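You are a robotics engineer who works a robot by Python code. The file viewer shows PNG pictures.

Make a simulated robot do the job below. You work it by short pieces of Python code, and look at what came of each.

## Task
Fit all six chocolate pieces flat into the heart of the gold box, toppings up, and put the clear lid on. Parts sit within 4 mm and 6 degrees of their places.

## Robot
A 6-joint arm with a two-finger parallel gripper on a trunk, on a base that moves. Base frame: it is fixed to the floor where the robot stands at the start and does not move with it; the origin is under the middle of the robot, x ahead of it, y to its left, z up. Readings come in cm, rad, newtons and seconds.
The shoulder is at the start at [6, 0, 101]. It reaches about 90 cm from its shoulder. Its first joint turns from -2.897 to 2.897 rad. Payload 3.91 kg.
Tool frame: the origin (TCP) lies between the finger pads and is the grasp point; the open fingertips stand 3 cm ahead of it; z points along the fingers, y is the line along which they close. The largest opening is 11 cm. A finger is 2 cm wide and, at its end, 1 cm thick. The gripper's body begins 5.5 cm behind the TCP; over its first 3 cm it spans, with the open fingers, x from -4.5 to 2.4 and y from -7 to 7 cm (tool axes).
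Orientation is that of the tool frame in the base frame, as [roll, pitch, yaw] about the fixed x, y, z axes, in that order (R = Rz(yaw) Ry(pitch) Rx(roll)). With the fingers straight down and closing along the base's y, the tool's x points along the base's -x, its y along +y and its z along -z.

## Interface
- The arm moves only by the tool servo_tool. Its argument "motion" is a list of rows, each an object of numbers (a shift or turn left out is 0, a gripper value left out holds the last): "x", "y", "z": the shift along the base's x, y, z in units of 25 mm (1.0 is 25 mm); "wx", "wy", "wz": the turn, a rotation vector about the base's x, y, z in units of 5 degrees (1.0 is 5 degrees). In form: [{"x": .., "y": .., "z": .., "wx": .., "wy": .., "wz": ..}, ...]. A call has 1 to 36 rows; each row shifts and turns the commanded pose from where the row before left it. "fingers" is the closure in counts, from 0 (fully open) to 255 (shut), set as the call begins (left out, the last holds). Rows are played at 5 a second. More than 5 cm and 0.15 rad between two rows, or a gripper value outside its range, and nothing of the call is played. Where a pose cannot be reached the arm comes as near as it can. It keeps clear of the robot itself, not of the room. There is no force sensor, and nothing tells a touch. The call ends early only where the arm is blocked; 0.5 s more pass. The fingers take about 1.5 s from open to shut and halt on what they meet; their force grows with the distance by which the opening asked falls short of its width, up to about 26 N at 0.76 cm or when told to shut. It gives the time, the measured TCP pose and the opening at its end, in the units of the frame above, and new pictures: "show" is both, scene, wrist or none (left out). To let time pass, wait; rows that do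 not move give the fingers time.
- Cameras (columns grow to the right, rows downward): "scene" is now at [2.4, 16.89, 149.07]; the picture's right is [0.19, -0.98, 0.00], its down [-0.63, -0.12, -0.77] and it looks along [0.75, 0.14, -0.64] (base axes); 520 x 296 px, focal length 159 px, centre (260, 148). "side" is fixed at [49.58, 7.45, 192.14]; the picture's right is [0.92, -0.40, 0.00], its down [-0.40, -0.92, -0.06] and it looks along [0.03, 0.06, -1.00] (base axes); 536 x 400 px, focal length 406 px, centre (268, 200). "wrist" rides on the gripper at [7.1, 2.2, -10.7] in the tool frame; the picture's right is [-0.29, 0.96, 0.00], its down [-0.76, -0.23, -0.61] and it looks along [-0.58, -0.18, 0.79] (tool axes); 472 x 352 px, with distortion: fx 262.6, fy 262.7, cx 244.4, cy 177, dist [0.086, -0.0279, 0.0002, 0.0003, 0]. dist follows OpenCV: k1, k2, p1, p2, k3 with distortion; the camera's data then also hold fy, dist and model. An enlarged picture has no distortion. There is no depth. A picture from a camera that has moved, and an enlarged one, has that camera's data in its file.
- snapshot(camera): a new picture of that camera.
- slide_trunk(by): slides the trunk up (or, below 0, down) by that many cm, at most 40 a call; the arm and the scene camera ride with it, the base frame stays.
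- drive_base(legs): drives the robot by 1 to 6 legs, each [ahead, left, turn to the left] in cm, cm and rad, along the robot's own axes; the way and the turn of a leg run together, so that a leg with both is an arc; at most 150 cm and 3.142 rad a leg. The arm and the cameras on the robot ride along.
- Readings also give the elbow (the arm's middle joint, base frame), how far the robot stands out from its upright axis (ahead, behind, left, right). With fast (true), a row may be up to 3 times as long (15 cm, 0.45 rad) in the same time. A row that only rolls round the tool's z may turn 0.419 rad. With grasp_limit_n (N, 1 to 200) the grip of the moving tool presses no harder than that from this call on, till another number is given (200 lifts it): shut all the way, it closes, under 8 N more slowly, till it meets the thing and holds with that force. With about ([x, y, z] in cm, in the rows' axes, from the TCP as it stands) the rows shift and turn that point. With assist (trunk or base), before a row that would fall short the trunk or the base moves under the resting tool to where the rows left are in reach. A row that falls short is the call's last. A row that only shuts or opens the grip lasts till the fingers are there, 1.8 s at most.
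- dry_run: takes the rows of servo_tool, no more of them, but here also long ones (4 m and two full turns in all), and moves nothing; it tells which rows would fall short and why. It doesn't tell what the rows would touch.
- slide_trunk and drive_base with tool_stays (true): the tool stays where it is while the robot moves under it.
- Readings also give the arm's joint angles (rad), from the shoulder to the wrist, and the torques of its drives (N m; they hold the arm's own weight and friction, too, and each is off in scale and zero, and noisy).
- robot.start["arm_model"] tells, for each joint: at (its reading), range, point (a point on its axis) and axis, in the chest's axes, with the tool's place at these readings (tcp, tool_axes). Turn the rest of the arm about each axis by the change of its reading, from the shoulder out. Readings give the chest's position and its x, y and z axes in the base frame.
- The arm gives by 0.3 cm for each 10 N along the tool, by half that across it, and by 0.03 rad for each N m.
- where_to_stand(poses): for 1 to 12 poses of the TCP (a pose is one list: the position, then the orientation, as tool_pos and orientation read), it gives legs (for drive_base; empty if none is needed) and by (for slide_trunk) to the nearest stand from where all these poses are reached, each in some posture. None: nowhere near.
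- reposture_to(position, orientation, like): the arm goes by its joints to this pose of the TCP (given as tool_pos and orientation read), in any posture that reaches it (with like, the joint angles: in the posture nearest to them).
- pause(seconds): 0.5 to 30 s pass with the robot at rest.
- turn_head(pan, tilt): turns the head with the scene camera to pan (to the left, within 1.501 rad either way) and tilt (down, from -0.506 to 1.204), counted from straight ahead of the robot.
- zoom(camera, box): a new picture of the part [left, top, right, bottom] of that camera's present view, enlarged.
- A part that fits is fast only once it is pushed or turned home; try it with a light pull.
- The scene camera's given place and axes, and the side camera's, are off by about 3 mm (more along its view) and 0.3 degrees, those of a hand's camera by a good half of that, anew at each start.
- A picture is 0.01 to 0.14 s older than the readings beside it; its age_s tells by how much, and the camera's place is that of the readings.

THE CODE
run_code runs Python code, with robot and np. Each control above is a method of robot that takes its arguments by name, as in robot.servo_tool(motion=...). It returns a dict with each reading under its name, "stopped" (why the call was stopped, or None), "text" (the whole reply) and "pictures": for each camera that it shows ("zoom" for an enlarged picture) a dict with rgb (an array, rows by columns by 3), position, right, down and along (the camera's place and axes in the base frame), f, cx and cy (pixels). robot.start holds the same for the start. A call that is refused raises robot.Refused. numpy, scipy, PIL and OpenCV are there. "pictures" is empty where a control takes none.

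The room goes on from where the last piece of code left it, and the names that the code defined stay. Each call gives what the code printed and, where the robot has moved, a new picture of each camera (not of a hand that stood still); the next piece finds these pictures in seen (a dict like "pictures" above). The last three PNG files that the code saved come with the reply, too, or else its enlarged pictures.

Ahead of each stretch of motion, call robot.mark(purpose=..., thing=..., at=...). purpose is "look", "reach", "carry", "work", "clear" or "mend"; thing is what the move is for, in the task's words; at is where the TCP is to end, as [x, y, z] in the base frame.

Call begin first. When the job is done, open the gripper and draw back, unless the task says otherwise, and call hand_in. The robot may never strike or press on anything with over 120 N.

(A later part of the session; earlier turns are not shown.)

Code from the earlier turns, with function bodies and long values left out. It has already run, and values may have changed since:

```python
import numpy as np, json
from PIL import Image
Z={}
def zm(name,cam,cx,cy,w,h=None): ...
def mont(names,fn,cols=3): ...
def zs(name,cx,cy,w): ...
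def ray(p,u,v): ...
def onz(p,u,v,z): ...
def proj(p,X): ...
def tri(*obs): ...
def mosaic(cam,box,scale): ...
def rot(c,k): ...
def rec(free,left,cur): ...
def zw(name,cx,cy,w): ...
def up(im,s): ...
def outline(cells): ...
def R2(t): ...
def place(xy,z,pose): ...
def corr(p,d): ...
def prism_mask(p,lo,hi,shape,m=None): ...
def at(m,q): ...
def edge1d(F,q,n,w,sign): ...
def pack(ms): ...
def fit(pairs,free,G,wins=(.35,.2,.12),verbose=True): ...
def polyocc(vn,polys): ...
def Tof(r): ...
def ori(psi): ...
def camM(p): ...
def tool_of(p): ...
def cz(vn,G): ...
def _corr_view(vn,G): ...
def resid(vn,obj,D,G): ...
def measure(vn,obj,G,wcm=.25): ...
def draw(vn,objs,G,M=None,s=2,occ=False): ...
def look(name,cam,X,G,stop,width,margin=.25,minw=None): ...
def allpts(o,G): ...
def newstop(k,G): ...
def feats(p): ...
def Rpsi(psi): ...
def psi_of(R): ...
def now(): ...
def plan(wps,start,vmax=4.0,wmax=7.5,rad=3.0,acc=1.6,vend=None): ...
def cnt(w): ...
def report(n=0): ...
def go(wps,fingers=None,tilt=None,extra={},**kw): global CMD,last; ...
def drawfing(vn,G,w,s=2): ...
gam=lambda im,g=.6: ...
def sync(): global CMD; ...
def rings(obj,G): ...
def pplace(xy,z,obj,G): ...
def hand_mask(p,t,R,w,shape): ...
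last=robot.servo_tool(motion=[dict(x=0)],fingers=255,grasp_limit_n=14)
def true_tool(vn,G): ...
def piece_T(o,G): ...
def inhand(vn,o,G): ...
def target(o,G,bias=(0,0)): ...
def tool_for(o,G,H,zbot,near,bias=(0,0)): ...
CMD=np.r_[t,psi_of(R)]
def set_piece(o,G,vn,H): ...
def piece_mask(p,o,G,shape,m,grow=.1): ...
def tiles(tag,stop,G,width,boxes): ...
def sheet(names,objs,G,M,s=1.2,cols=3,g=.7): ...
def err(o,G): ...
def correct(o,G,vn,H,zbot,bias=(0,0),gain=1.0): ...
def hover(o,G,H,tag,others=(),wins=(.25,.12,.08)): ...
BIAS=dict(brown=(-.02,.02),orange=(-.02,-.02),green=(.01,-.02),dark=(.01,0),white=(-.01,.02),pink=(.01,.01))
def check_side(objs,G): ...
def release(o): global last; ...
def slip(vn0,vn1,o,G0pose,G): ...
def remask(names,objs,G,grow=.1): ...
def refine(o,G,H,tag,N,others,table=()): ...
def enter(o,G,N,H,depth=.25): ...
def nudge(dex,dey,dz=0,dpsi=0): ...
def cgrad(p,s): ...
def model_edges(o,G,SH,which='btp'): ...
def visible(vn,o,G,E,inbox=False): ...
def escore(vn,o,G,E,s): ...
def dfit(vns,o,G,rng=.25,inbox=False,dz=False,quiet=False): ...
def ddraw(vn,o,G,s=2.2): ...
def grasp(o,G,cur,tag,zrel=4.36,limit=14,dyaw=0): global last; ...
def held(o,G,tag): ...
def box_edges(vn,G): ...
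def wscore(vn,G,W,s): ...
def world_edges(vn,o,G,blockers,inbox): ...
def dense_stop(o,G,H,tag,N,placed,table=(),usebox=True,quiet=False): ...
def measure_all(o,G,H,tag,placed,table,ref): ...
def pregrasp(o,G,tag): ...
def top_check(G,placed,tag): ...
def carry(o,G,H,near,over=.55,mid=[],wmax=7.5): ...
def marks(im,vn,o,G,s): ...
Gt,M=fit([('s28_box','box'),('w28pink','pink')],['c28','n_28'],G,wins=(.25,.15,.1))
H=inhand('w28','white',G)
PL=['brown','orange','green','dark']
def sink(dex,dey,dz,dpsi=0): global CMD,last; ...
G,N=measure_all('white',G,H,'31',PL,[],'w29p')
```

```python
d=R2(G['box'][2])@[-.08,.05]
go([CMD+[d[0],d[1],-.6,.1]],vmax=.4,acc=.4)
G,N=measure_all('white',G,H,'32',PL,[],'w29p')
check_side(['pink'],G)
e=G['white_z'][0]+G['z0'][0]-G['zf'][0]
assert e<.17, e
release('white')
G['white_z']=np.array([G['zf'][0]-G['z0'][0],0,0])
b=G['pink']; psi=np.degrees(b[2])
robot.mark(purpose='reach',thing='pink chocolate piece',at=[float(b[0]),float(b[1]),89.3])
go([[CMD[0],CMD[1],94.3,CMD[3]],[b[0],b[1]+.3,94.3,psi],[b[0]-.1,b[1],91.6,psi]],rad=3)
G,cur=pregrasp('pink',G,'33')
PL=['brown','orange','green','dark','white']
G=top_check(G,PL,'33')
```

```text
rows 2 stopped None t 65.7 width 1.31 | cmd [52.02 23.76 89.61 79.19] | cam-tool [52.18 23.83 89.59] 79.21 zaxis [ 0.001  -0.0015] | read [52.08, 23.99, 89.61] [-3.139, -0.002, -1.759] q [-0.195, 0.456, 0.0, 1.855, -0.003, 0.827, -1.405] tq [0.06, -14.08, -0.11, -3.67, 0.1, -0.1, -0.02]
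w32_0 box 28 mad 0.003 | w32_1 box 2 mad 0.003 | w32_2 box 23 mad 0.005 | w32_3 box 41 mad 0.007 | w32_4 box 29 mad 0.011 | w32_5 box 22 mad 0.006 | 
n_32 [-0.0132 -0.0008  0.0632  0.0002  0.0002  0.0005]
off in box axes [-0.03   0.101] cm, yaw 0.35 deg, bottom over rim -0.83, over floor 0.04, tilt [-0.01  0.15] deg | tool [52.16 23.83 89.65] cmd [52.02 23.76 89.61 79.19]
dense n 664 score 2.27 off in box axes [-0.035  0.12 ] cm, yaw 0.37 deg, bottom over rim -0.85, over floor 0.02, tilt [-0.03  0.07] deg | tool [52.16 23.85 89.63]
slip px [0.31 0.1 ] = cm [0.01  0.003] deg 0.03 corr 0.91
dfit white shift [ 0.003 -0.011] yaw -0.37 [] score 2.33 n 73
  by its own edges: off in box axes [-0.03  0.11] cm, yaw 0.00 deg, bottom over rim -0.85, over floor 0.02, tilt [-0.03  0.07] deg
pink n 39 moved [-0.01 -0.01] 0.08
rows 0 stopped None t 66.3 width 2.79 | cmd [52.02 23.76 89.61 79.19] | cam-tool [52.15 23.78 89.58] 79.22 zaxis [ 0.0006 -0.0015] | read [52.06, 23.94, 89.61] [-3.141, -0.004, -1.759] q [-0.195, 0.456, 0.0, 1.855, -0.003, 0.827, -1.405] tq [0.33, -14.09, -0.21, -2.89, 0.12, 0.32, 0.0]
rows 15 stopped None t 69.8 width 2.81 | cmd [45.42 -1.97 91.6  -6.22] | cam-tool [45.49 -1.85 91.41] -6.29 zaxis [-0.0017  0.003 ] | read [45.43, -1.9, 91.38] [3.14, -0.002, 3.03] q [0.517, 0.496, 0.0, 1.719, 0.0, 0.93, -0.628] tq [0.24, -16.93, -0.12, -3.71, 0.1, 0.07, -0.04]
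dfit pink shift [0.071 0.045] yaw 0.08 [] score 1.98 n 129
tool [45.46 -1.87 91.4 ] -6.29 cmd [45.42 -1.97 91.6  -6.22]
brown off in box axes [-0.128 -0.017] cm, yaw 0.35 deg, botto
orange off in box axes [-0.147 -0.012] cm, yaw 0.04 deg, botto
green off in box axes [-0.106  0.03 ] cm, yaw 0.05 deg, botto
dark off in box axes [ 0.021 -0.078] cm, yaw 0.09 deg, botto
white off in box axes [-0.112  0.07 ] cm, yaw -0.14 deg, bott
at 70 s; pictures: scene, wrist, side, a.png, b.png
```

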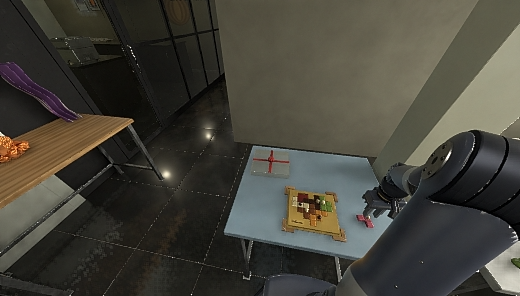

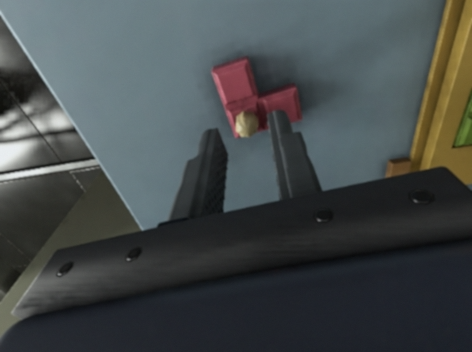

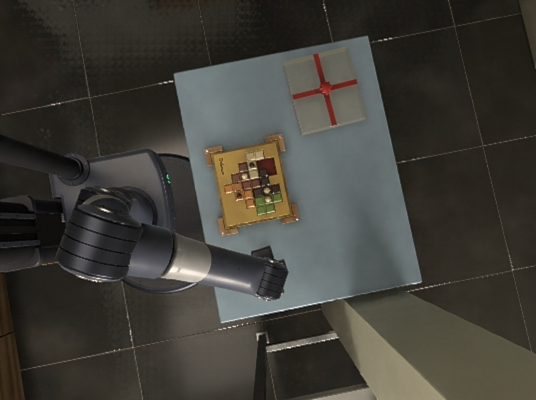

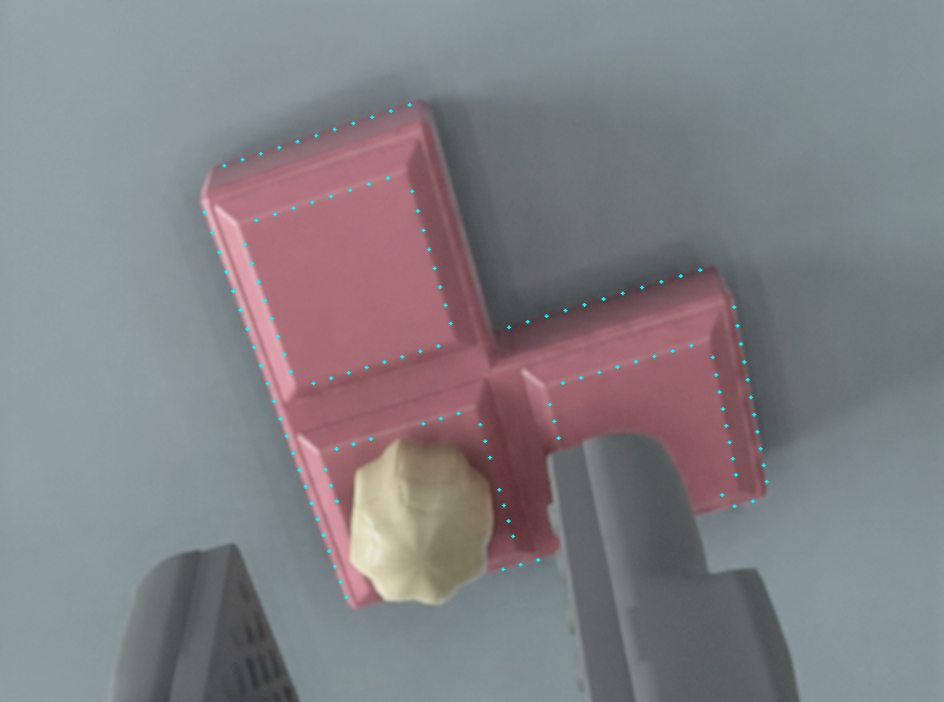

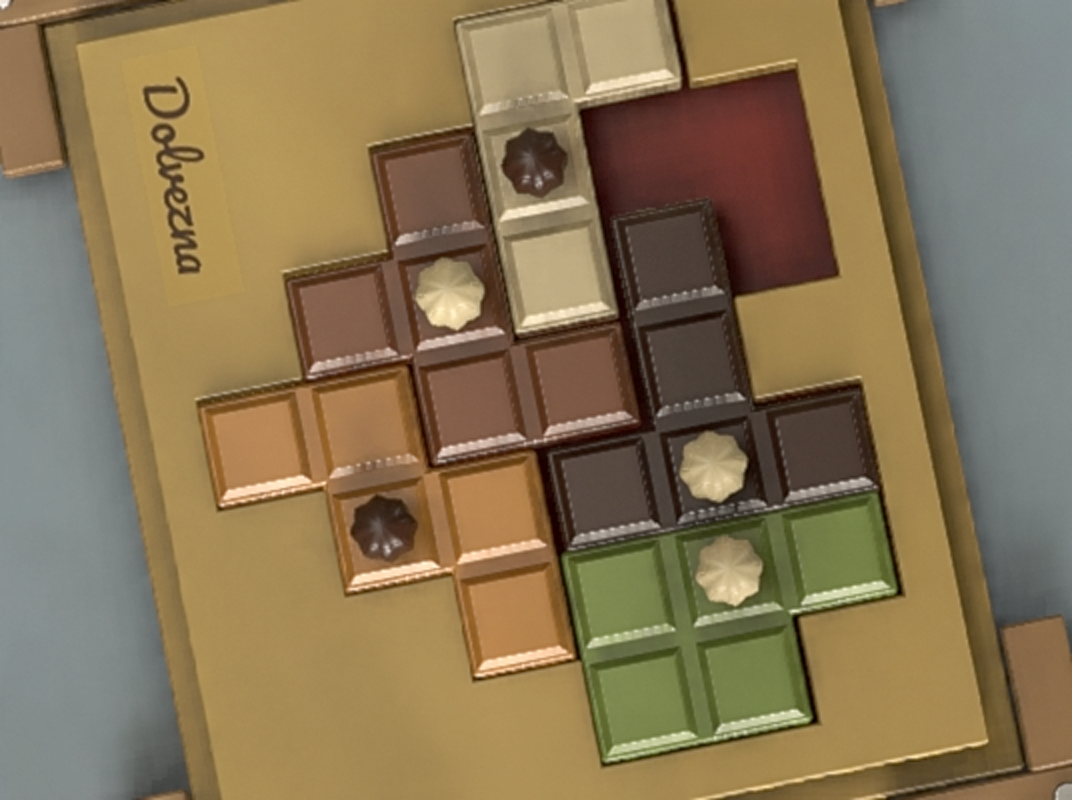

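```python
look('k_box','side',allpts('box',G),G,'k1',last['width'],margin=.02); remask(['k_box'],PL,G,grow=.05)
Gx,M=fit([('k_box','box')],['box'],G,wins=(.12,.1)); print('box shift',Gx['box']-G['box'])
G,H,cur=grasp('pink',G,cur,'34')
assert 1.1<last['width']<1.5 and np.abs(H[0][:2]).max()<.3
Image.fromarray(ddraw('w34','pink',G)).save('c.png')
BIAS['pink']=(0,0)
carry('pink',G,H,78)
G,N=measure_all('pink',G,H,'35',PL,[],'w34')
```

```text
k_box box 126 mad 0.005 | 
box [ 50.018  19.269 -12.19 ]
box shift [-0.0152863  -0.00394415  0.00045585]
rows 3 stopped None t 70.7 width 2.81 | cmd [45.55 -1.99 89.49 -6.07] | cam-tool [45.62 -1.92 89.47] -6.12 zaxis [-0.0018  0.0041] | read [45.65, -2.09, 89.43] [3.14, -0.002, 3.032] q [0.515, 0.538, 0.0, 1.73, 0.0, 0.874, -0.627] tq [0.58, -16.16, -0.14, -3.79, 0.12, 0.13, -0.09]
rows 0 stopped None t 72.2 width 1.29 | cmd [45.55 -1.99 89.49 -6.07] | cam-tool [45.58 -1.88 89.5 ] -6.13 zaxis [-0.0035  0.0042] | read [45.61, -2.06, 89.46] [3.14, -0.004, 3.03] q [0.513, 0.538, 0.0, 1.73, -0.002, 0.876, -0.625] tq [-0.41, -15.62, -0.16, -3.78, 0.08, 0.11, 0.06]
dfit pink shift [ 0.018 -0.056] yaw -0.27 [] score 1.96 n 105
dfit pink shift [-0.031  0.009] yaw -0.08 [0.074] score 2.00 n 104
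in hand [-0.033 -0.032  4.556] by scale [-1.000e-03 -2.600e-02  4.483e+00] tool [45.6  -1.97 89.48] -6.13
rows 16 stopped None t 76.0 width 1.29 | cmd [56.77 22.64 91.34 78.07] | cam-tool [56.87 22.68 91.24] 78.01 zaxis [-0.0025  0.0011] | read [56.89, 22.76, 91.2] [3.14, 0.0, -1.779] q [-0.168, 0.522, 0.0, 1.681, 0.0, 0.939, -1.414] tq [0.71, -17.6, -0.4, -3.72, 0.14, 0.22, -0.04]
w35_0 box 6 mad 0.002 | w35_1 box 16 mad 0.002 | w35_2 box 11 mad 0.014 | w35_3 box 0  | w35_4 box 7 mad 0.007 | w35_5 box 25 mad 0.007 | 
n_35 [-0.0076 -0.0957  0.0608  0.0003 -0.0001  0.0003]
off in box axes [-0.003 -0.072] cm, yaw -0.03 deg, bottom over rim 0.61, over floor 1.48, tilt [ 0.26 -0.12] deg | tool [56.86 22.59 91.3 ] cmd [56.77 22.64 91.34 78.07]
dense n 493 score 2.23 off in box axes [ 0.01  -0.018] cm, yaw 0.03 deg, bottom over rim 0.54, over floor 1.40, tilt [ 0.22 -0.11] deg | tool [56.88 22.64 91.23]
slip px [ 0.63 -0.75] = cm [ 0.015 -0.017] deg -0.41 corr 0.72
dfit pink shift [-0.018 -0.039] yaw -0.31 [] score 2.27 n 104
  by its own edges: off in box axes [ 0.001 -0.06 ] cm, yaw -0.28 deg, bottom over rim 0.54, over floor 1.40, tilt [ 0.22 -0.11] deg
at 76 s; pictures: scene, wrist, side, c.png, b.png, a.png
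```

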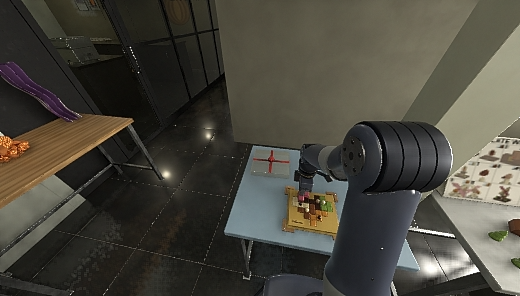

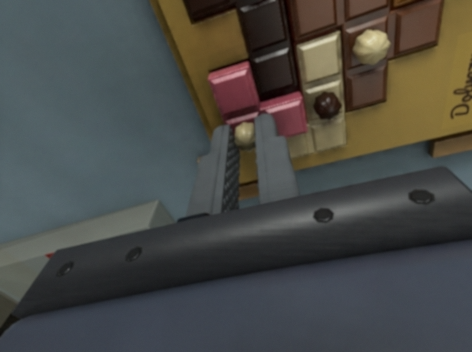

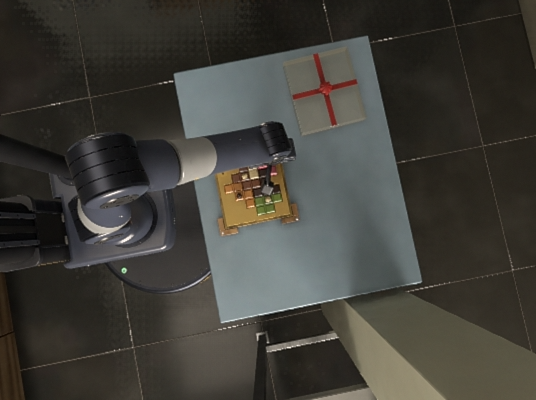

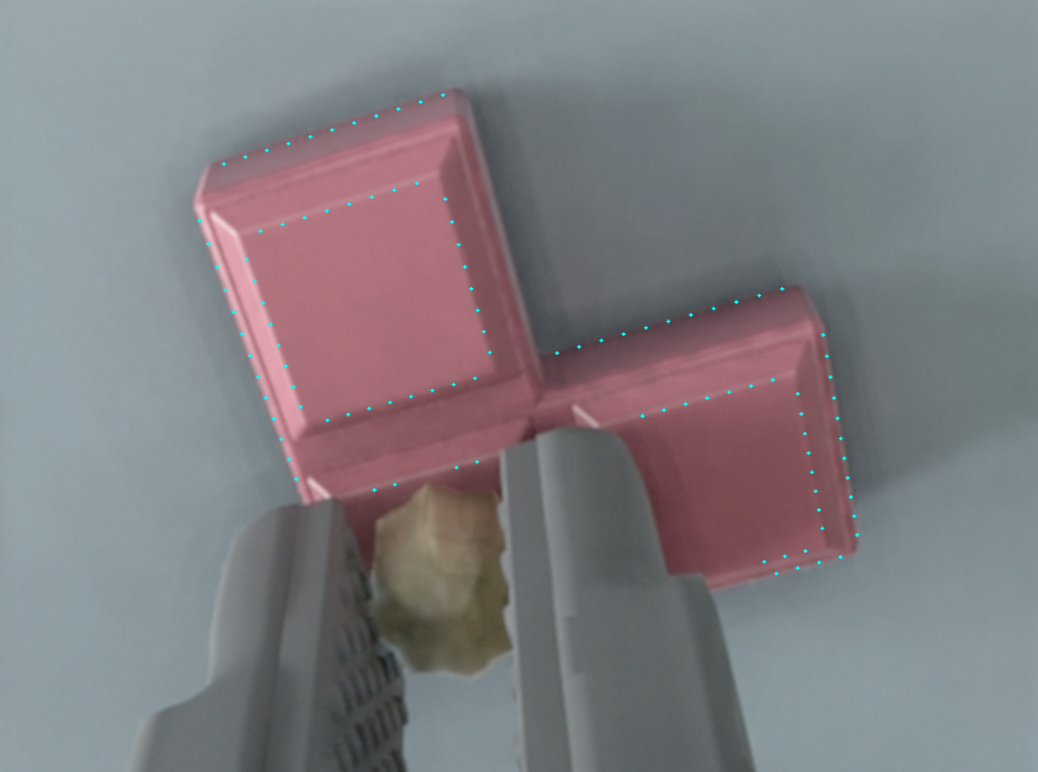

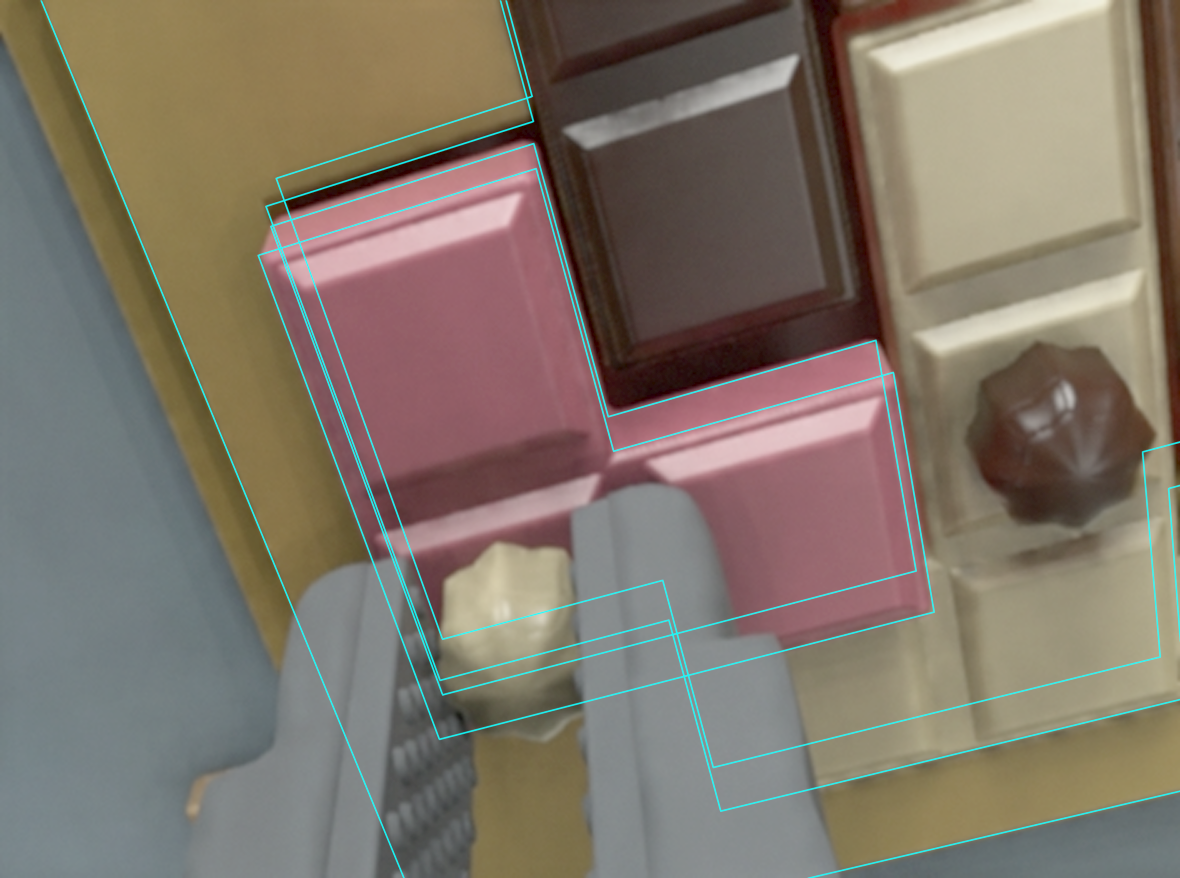

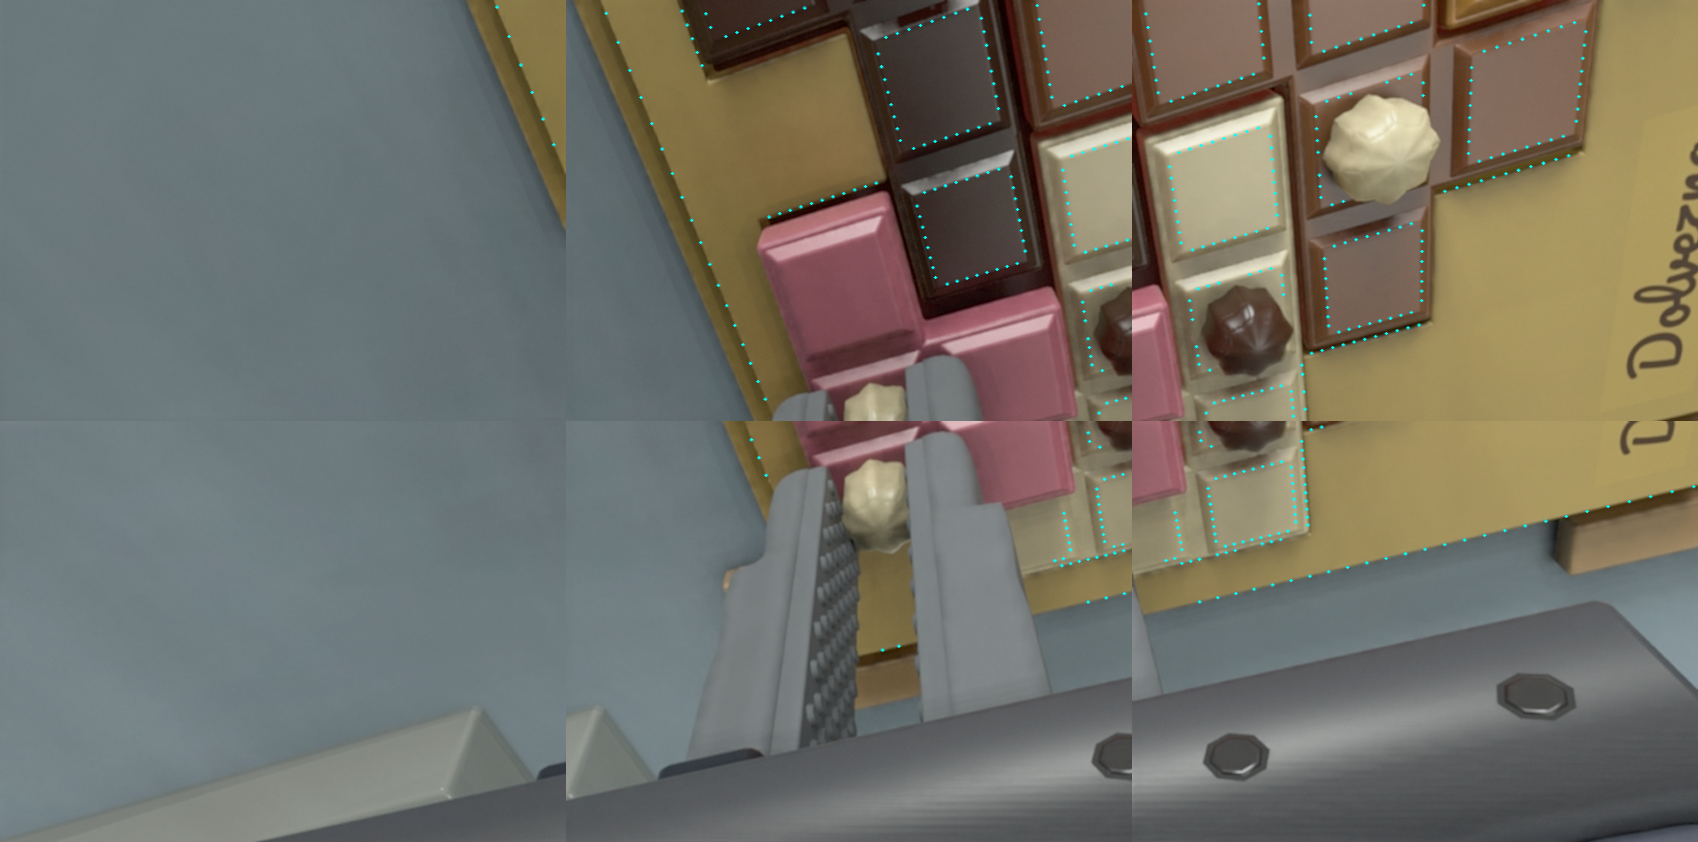

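```python
G['box']=Gx['box'].copy()
H=(H[0]+.5*np.array([.032,.006,-.073]),H[1])
d=R2(G['box'][2])@[-.01,.05]
go([CMD+[d[0],d[1],-.45,0]],vmax=.4,acc=.4)
G,N=measure_all('pink',G,H,'36',PL,[],'w35p')
```

```text
rows 2 stopped None t 76.7 width 1.29 | cmd [56.77 22.69 90.89 78.07] | cam-tool [56.69 22.72 90.78] 78.02 zaxis [-0.0042 -0.0008] | read [56.82, 22.71, 90.66] [3.138, -0.002, -1.779] q [-0.169, 0.531, 0.0, 1.688, 0.0, 0.925, -1.41] tq [-0.08, -16.96, -0.25, -3.6, 0.13, 0.1, -0.01]
w36_0 box 7 mad 0.002 | w36_1 box 16 mad 0.003 | w36_2 box 10 mad 0.006 | w36_3 box 0  | w36_4 box 6 mad 0.009 | w36_5 box 30 mad 0.006 | 
n_36 [ 2.660e-02 -1.077e-01  9.120e-02 -1.000e-04 -2.000e-04  6.000e-04]
off in box axes [-0.142 -0.099] cm, yaw -0.04 deg, bottom over rim 0.22, over floor 1.09, tilt [ 0.12 -0.03] deg | tool [56.71 22.61 90.88] cmd [56.77 22.69 90.89 78.07]
dense n 492 score 2.18 off in box axes [-0.096  0.004] cm, yaw 0.02 deg, bottom over rim 0.06, over floor 0.93, tilt [ 0.18 -0.01] deg | tool [56.78 22.7  90.72]
slip px [0.35 0.02] = cm [0.008 0.   ] deg -0.14 corr 0.97
dfit pink shift [-0.012 -0.033] yaw -0.19 [] score 2.33 n 104
  by its own edges: off in box axes [-0.101 -0.031] cm, yaw -0.17 deg, bottom over rim 0.06, over floor 0.93, tilt [ 0.18 -0.01] deg
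at 77 s; pictures: scene, wrist, side, b.png, a.png
```

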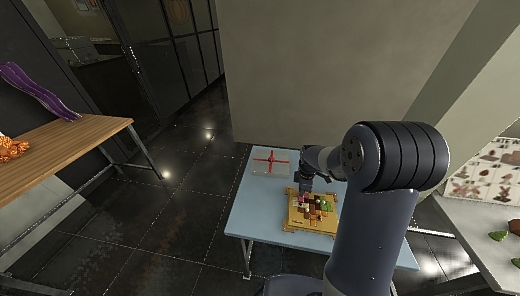

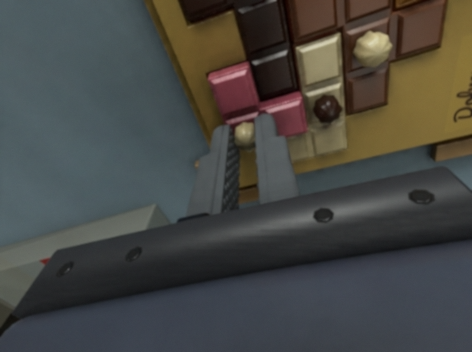

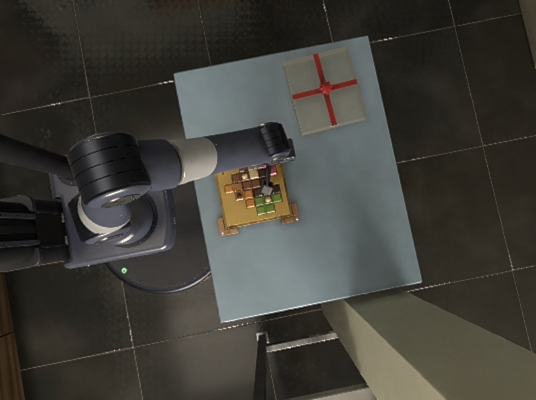

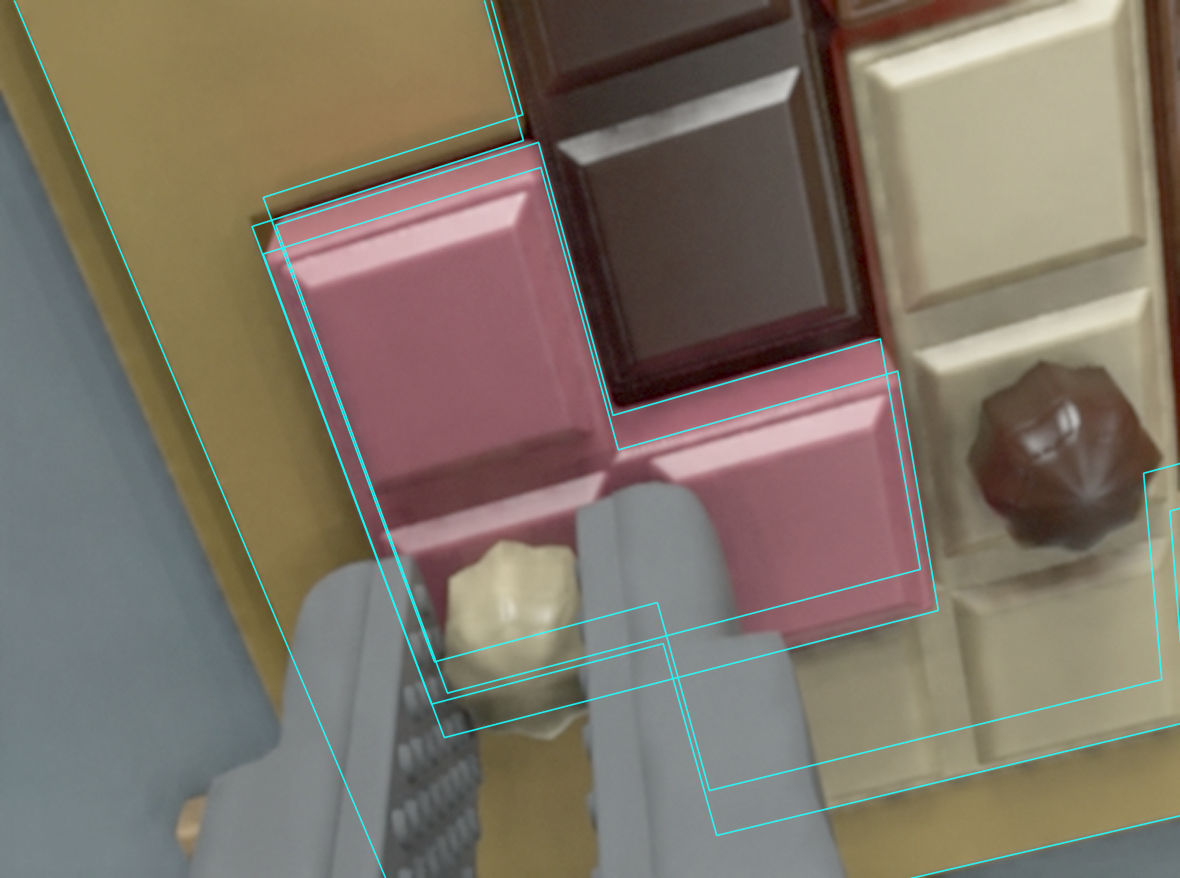

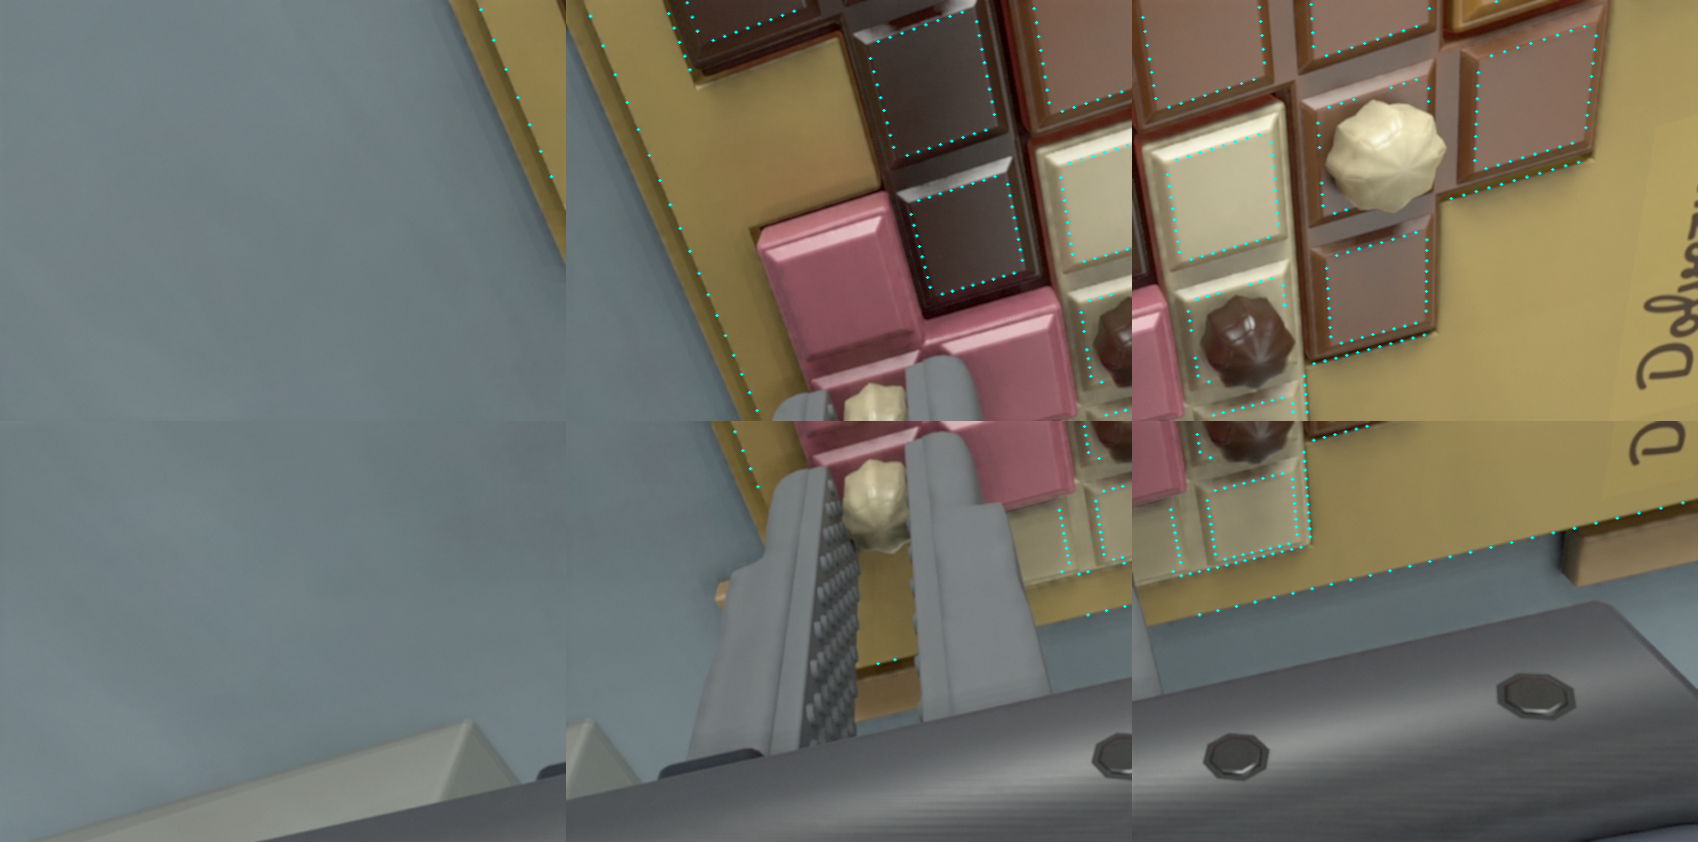

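```python
def sink(dex,dey,dz,dpsi=0,first=0.):
    global CMD,last
    d=R2(G['box'][2])@[dex,dey]
    rows=[dict(x=float(d[0]/2.5),y=float(d[1]/2.5),z=first/2.5,wz=dpsi/5)]+[dict(z=float((dz-first)/2/2.5))]*2
    last=robot.servo_tool(motion=rows); CMD=CMD+[d[0],d[1],dz,dpsi]; report(3)
sink(.075,.01,-.38)
G,N=measure_all('pink',G,H,'37',PL,[],'w35p')
```

```text
rows 3 stopped None t 77.6 width 1.29 | cmd [56.84 22.68 90.51 78.07] | cam-tool [56.86 22.63 90.3 ] 77.96 zaxis [-0.004   0.0006] | read [56.99, 22.78, 90.29] [3.138, -0.002, -1.78] q [-0.169, 0.541, 0.0, 1.686, 0.0, 0.915, -1.41] tq [-0.13, -17.3, -0.04, -4.18, 0.07, -0.03, 0.04]
w37_0 box 6 mad 0.001 | w37_1 box 16 mad 0.001 | w37_2 box 0  | w37_3 box 0  | w37_4 box 8 mad 0.006 | w37_5 box 23 mad 0.005 | 
n_37 [ 0.063   0.0363  0.0549  0.0001 -0.0003  0.0002]
off in box axes [0.048 0.005] cm, yaw -0.13 deg, bottom over rim -0.30, over floor 0.57, tilt [ 0.21 -0.05] deg | tool [56.92 22.67 90.36] cmd [56.84 22.68 90.51 78.07]
dense n 474 score 2.14 off in box axes [0.058 0.048] cm, yaw -0.03 deg, bottom over rim -0.37, over floor 0.50, tilt [ 0.22 -0.01] deg | tool [56.94 22.71 90.29]
slip px [0.21 0.02] = cm [0.005 0.001] deg -0.07 corr 0.98
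dfit pink shift [-0.017 -0.008] yaw 0.03 [] score 2.12 n 104
  by its own edges: off in box axes [0.043 0.037] cm, yaw -0.00 deg, bottom over rim -0.37, over floor 0.50, tilt [ 0.22 -0.01] deg
at 78 s; pictures: scene, wrist, side, b.png, a.png
```

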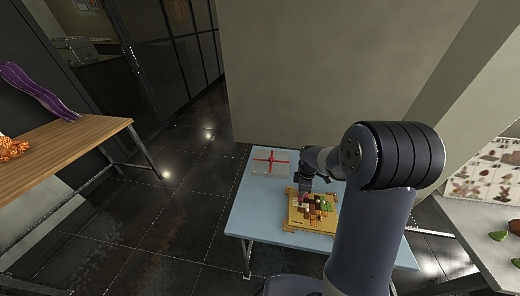

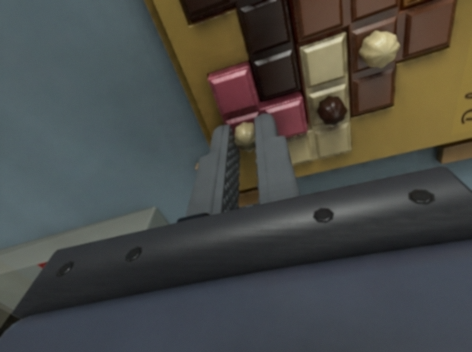

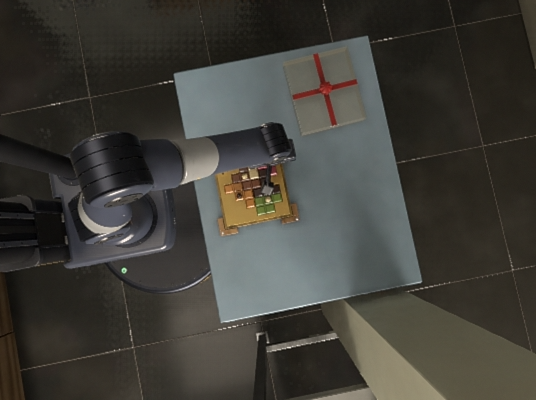

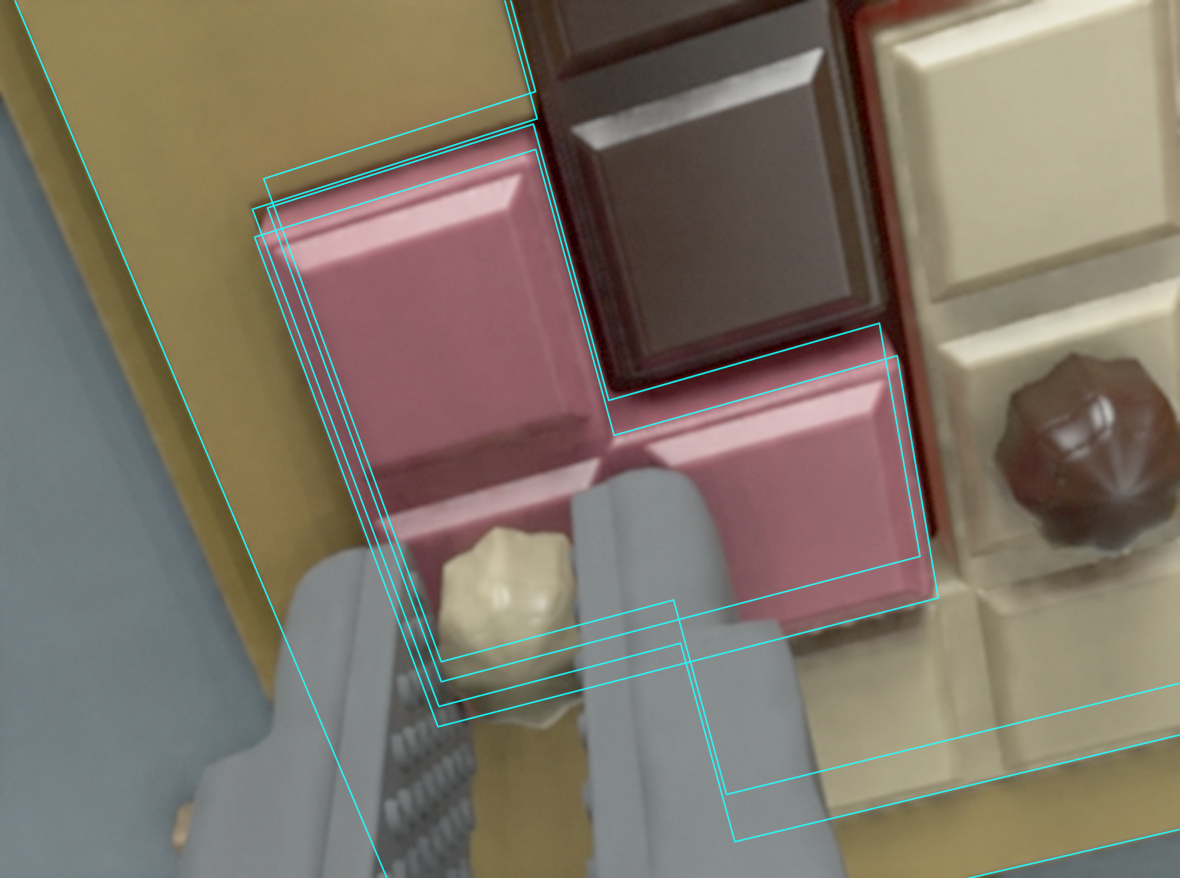

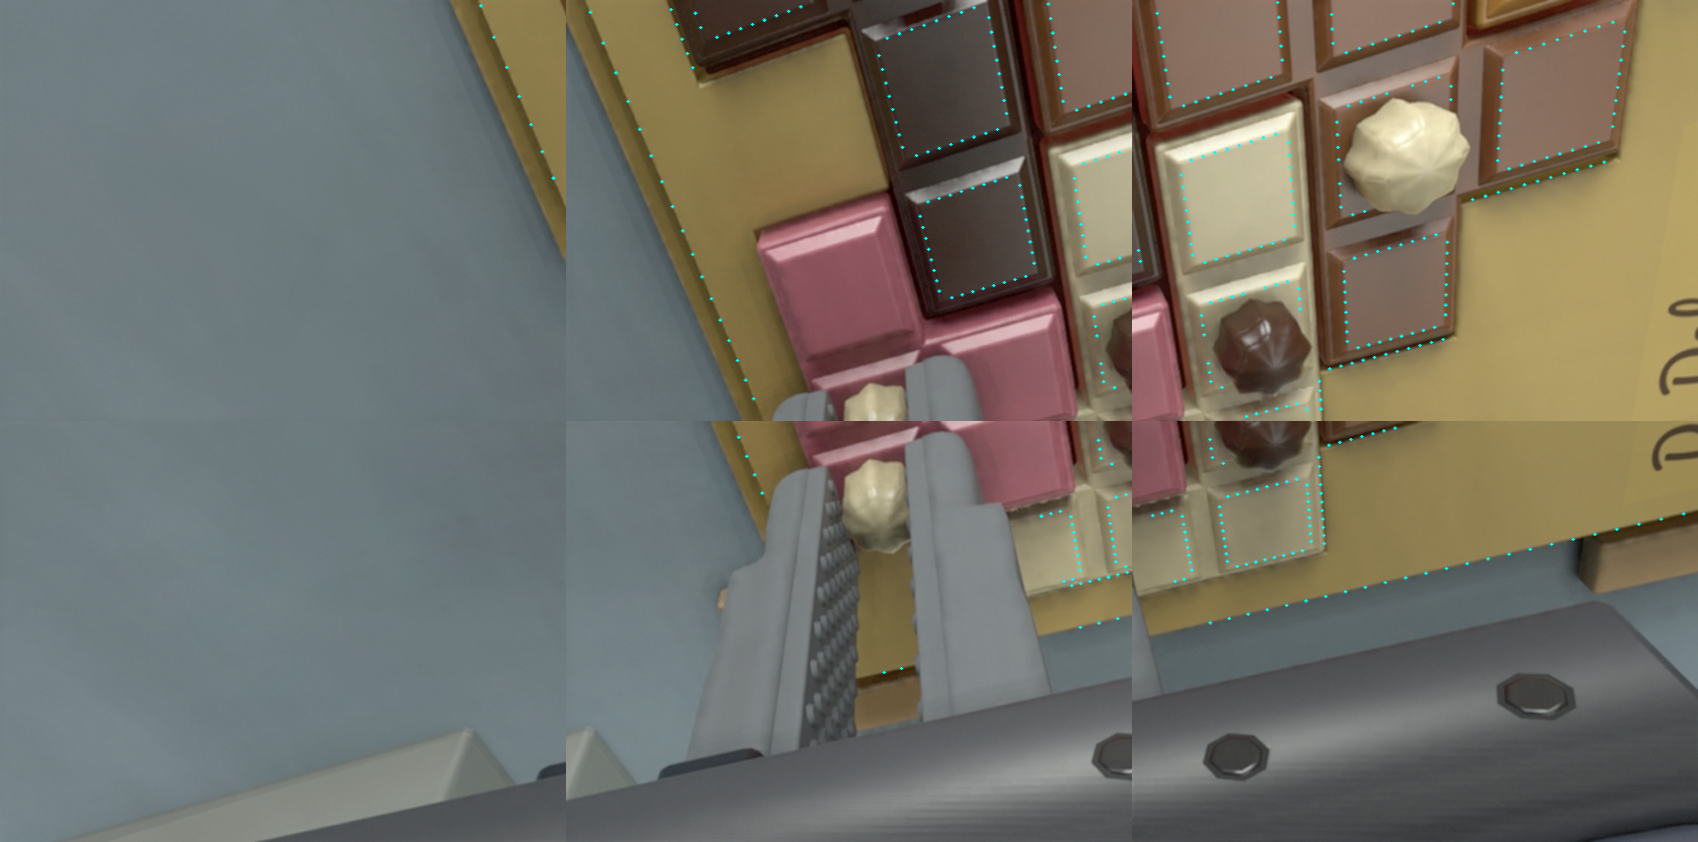

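```python
d=R2(G['box'][2])@[-.04,-.03]
go([CMD+[d[0],d[1],-.52,0]],vmax=.4,acc=.4)
G,N=measure_all('pink',G,H,'38',PL,[],'w35p')
Z['mlid2']=mosaic('side',[278,38,374,142],10); Z['mlid2']['cam']='side'
Z['mslid2']=mosaic('scene',[246,140,296,182],24); Z['mslid2']['cam']='scene'; Z['mslid2']['stop']='c28'; Z['mslid']['stop']='c0'
Image.fromarray(Z['mlid2']['rgb']).save('a.png');Image.fromarray(Z['mslid2']['rgb']).save('c.png')
```

```text
rows 2 stopped None t 78.3 width 1.29 | cmd [56.8  22.66 89.99 78.07] | cam-tool [56.86 22.66 89.7 ] 77.98 zaxis [-0.0032  0.0006] | read [56.99, 22.78, 89.8] [3.138, 0.0, -1.779] q [-0.169, 0.55, 0.0, 1.691, 0.0, 0.901, -1.412] tq [0.12, -17.34, -0.26, -3.5, 0.08, -0.02, 0.02]
w38_0 box 7 mad 0.000 | w38_1 box 15 mad 0.001 | w38_2 box 0  | w38_3 box 0  | w38_4 box 8 mad 0.005 | w38_5 box 22 mad 0.005 | 
n_38 [ 0.0664  0.0663  0.0809  0.0002 -0.0001 -0.0001]
off in box axes [0.047 0.068] cm, yaw -0.11 deg, bottom over rim -0.88, over floor -0.01, tilt [ 0.22 -0.08] deg | tool [56.93 22.73 89.78] cmd [56.8  22.66 89.99 78.07]
dense n 474 score 2.14 off in box axes [0.028 0.023] cm, yaw -0.02 deg, bottom over rim -0.85, over floor 0.02, tilt [ 0.23 -0.02] deg | tool [56.91 22.69 89.81]
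slip px [ 0.18 -0.07] = cm [ 0.004 -0.002] deg 0.06 corr 0.92
dfit pink shift [-0.018 -0.016] yaw 0.05 [] score 1.96 n 105
  by its own edges: off in box axes [0.015 0.003] cm, yaw 0.03 deg, bottom over rim -0.85, over floor 0.02, tilt [ 0.23 -0.02] deg
at 78 s; pictures: scene, wrist, side, b.png, a.png, c.png
```

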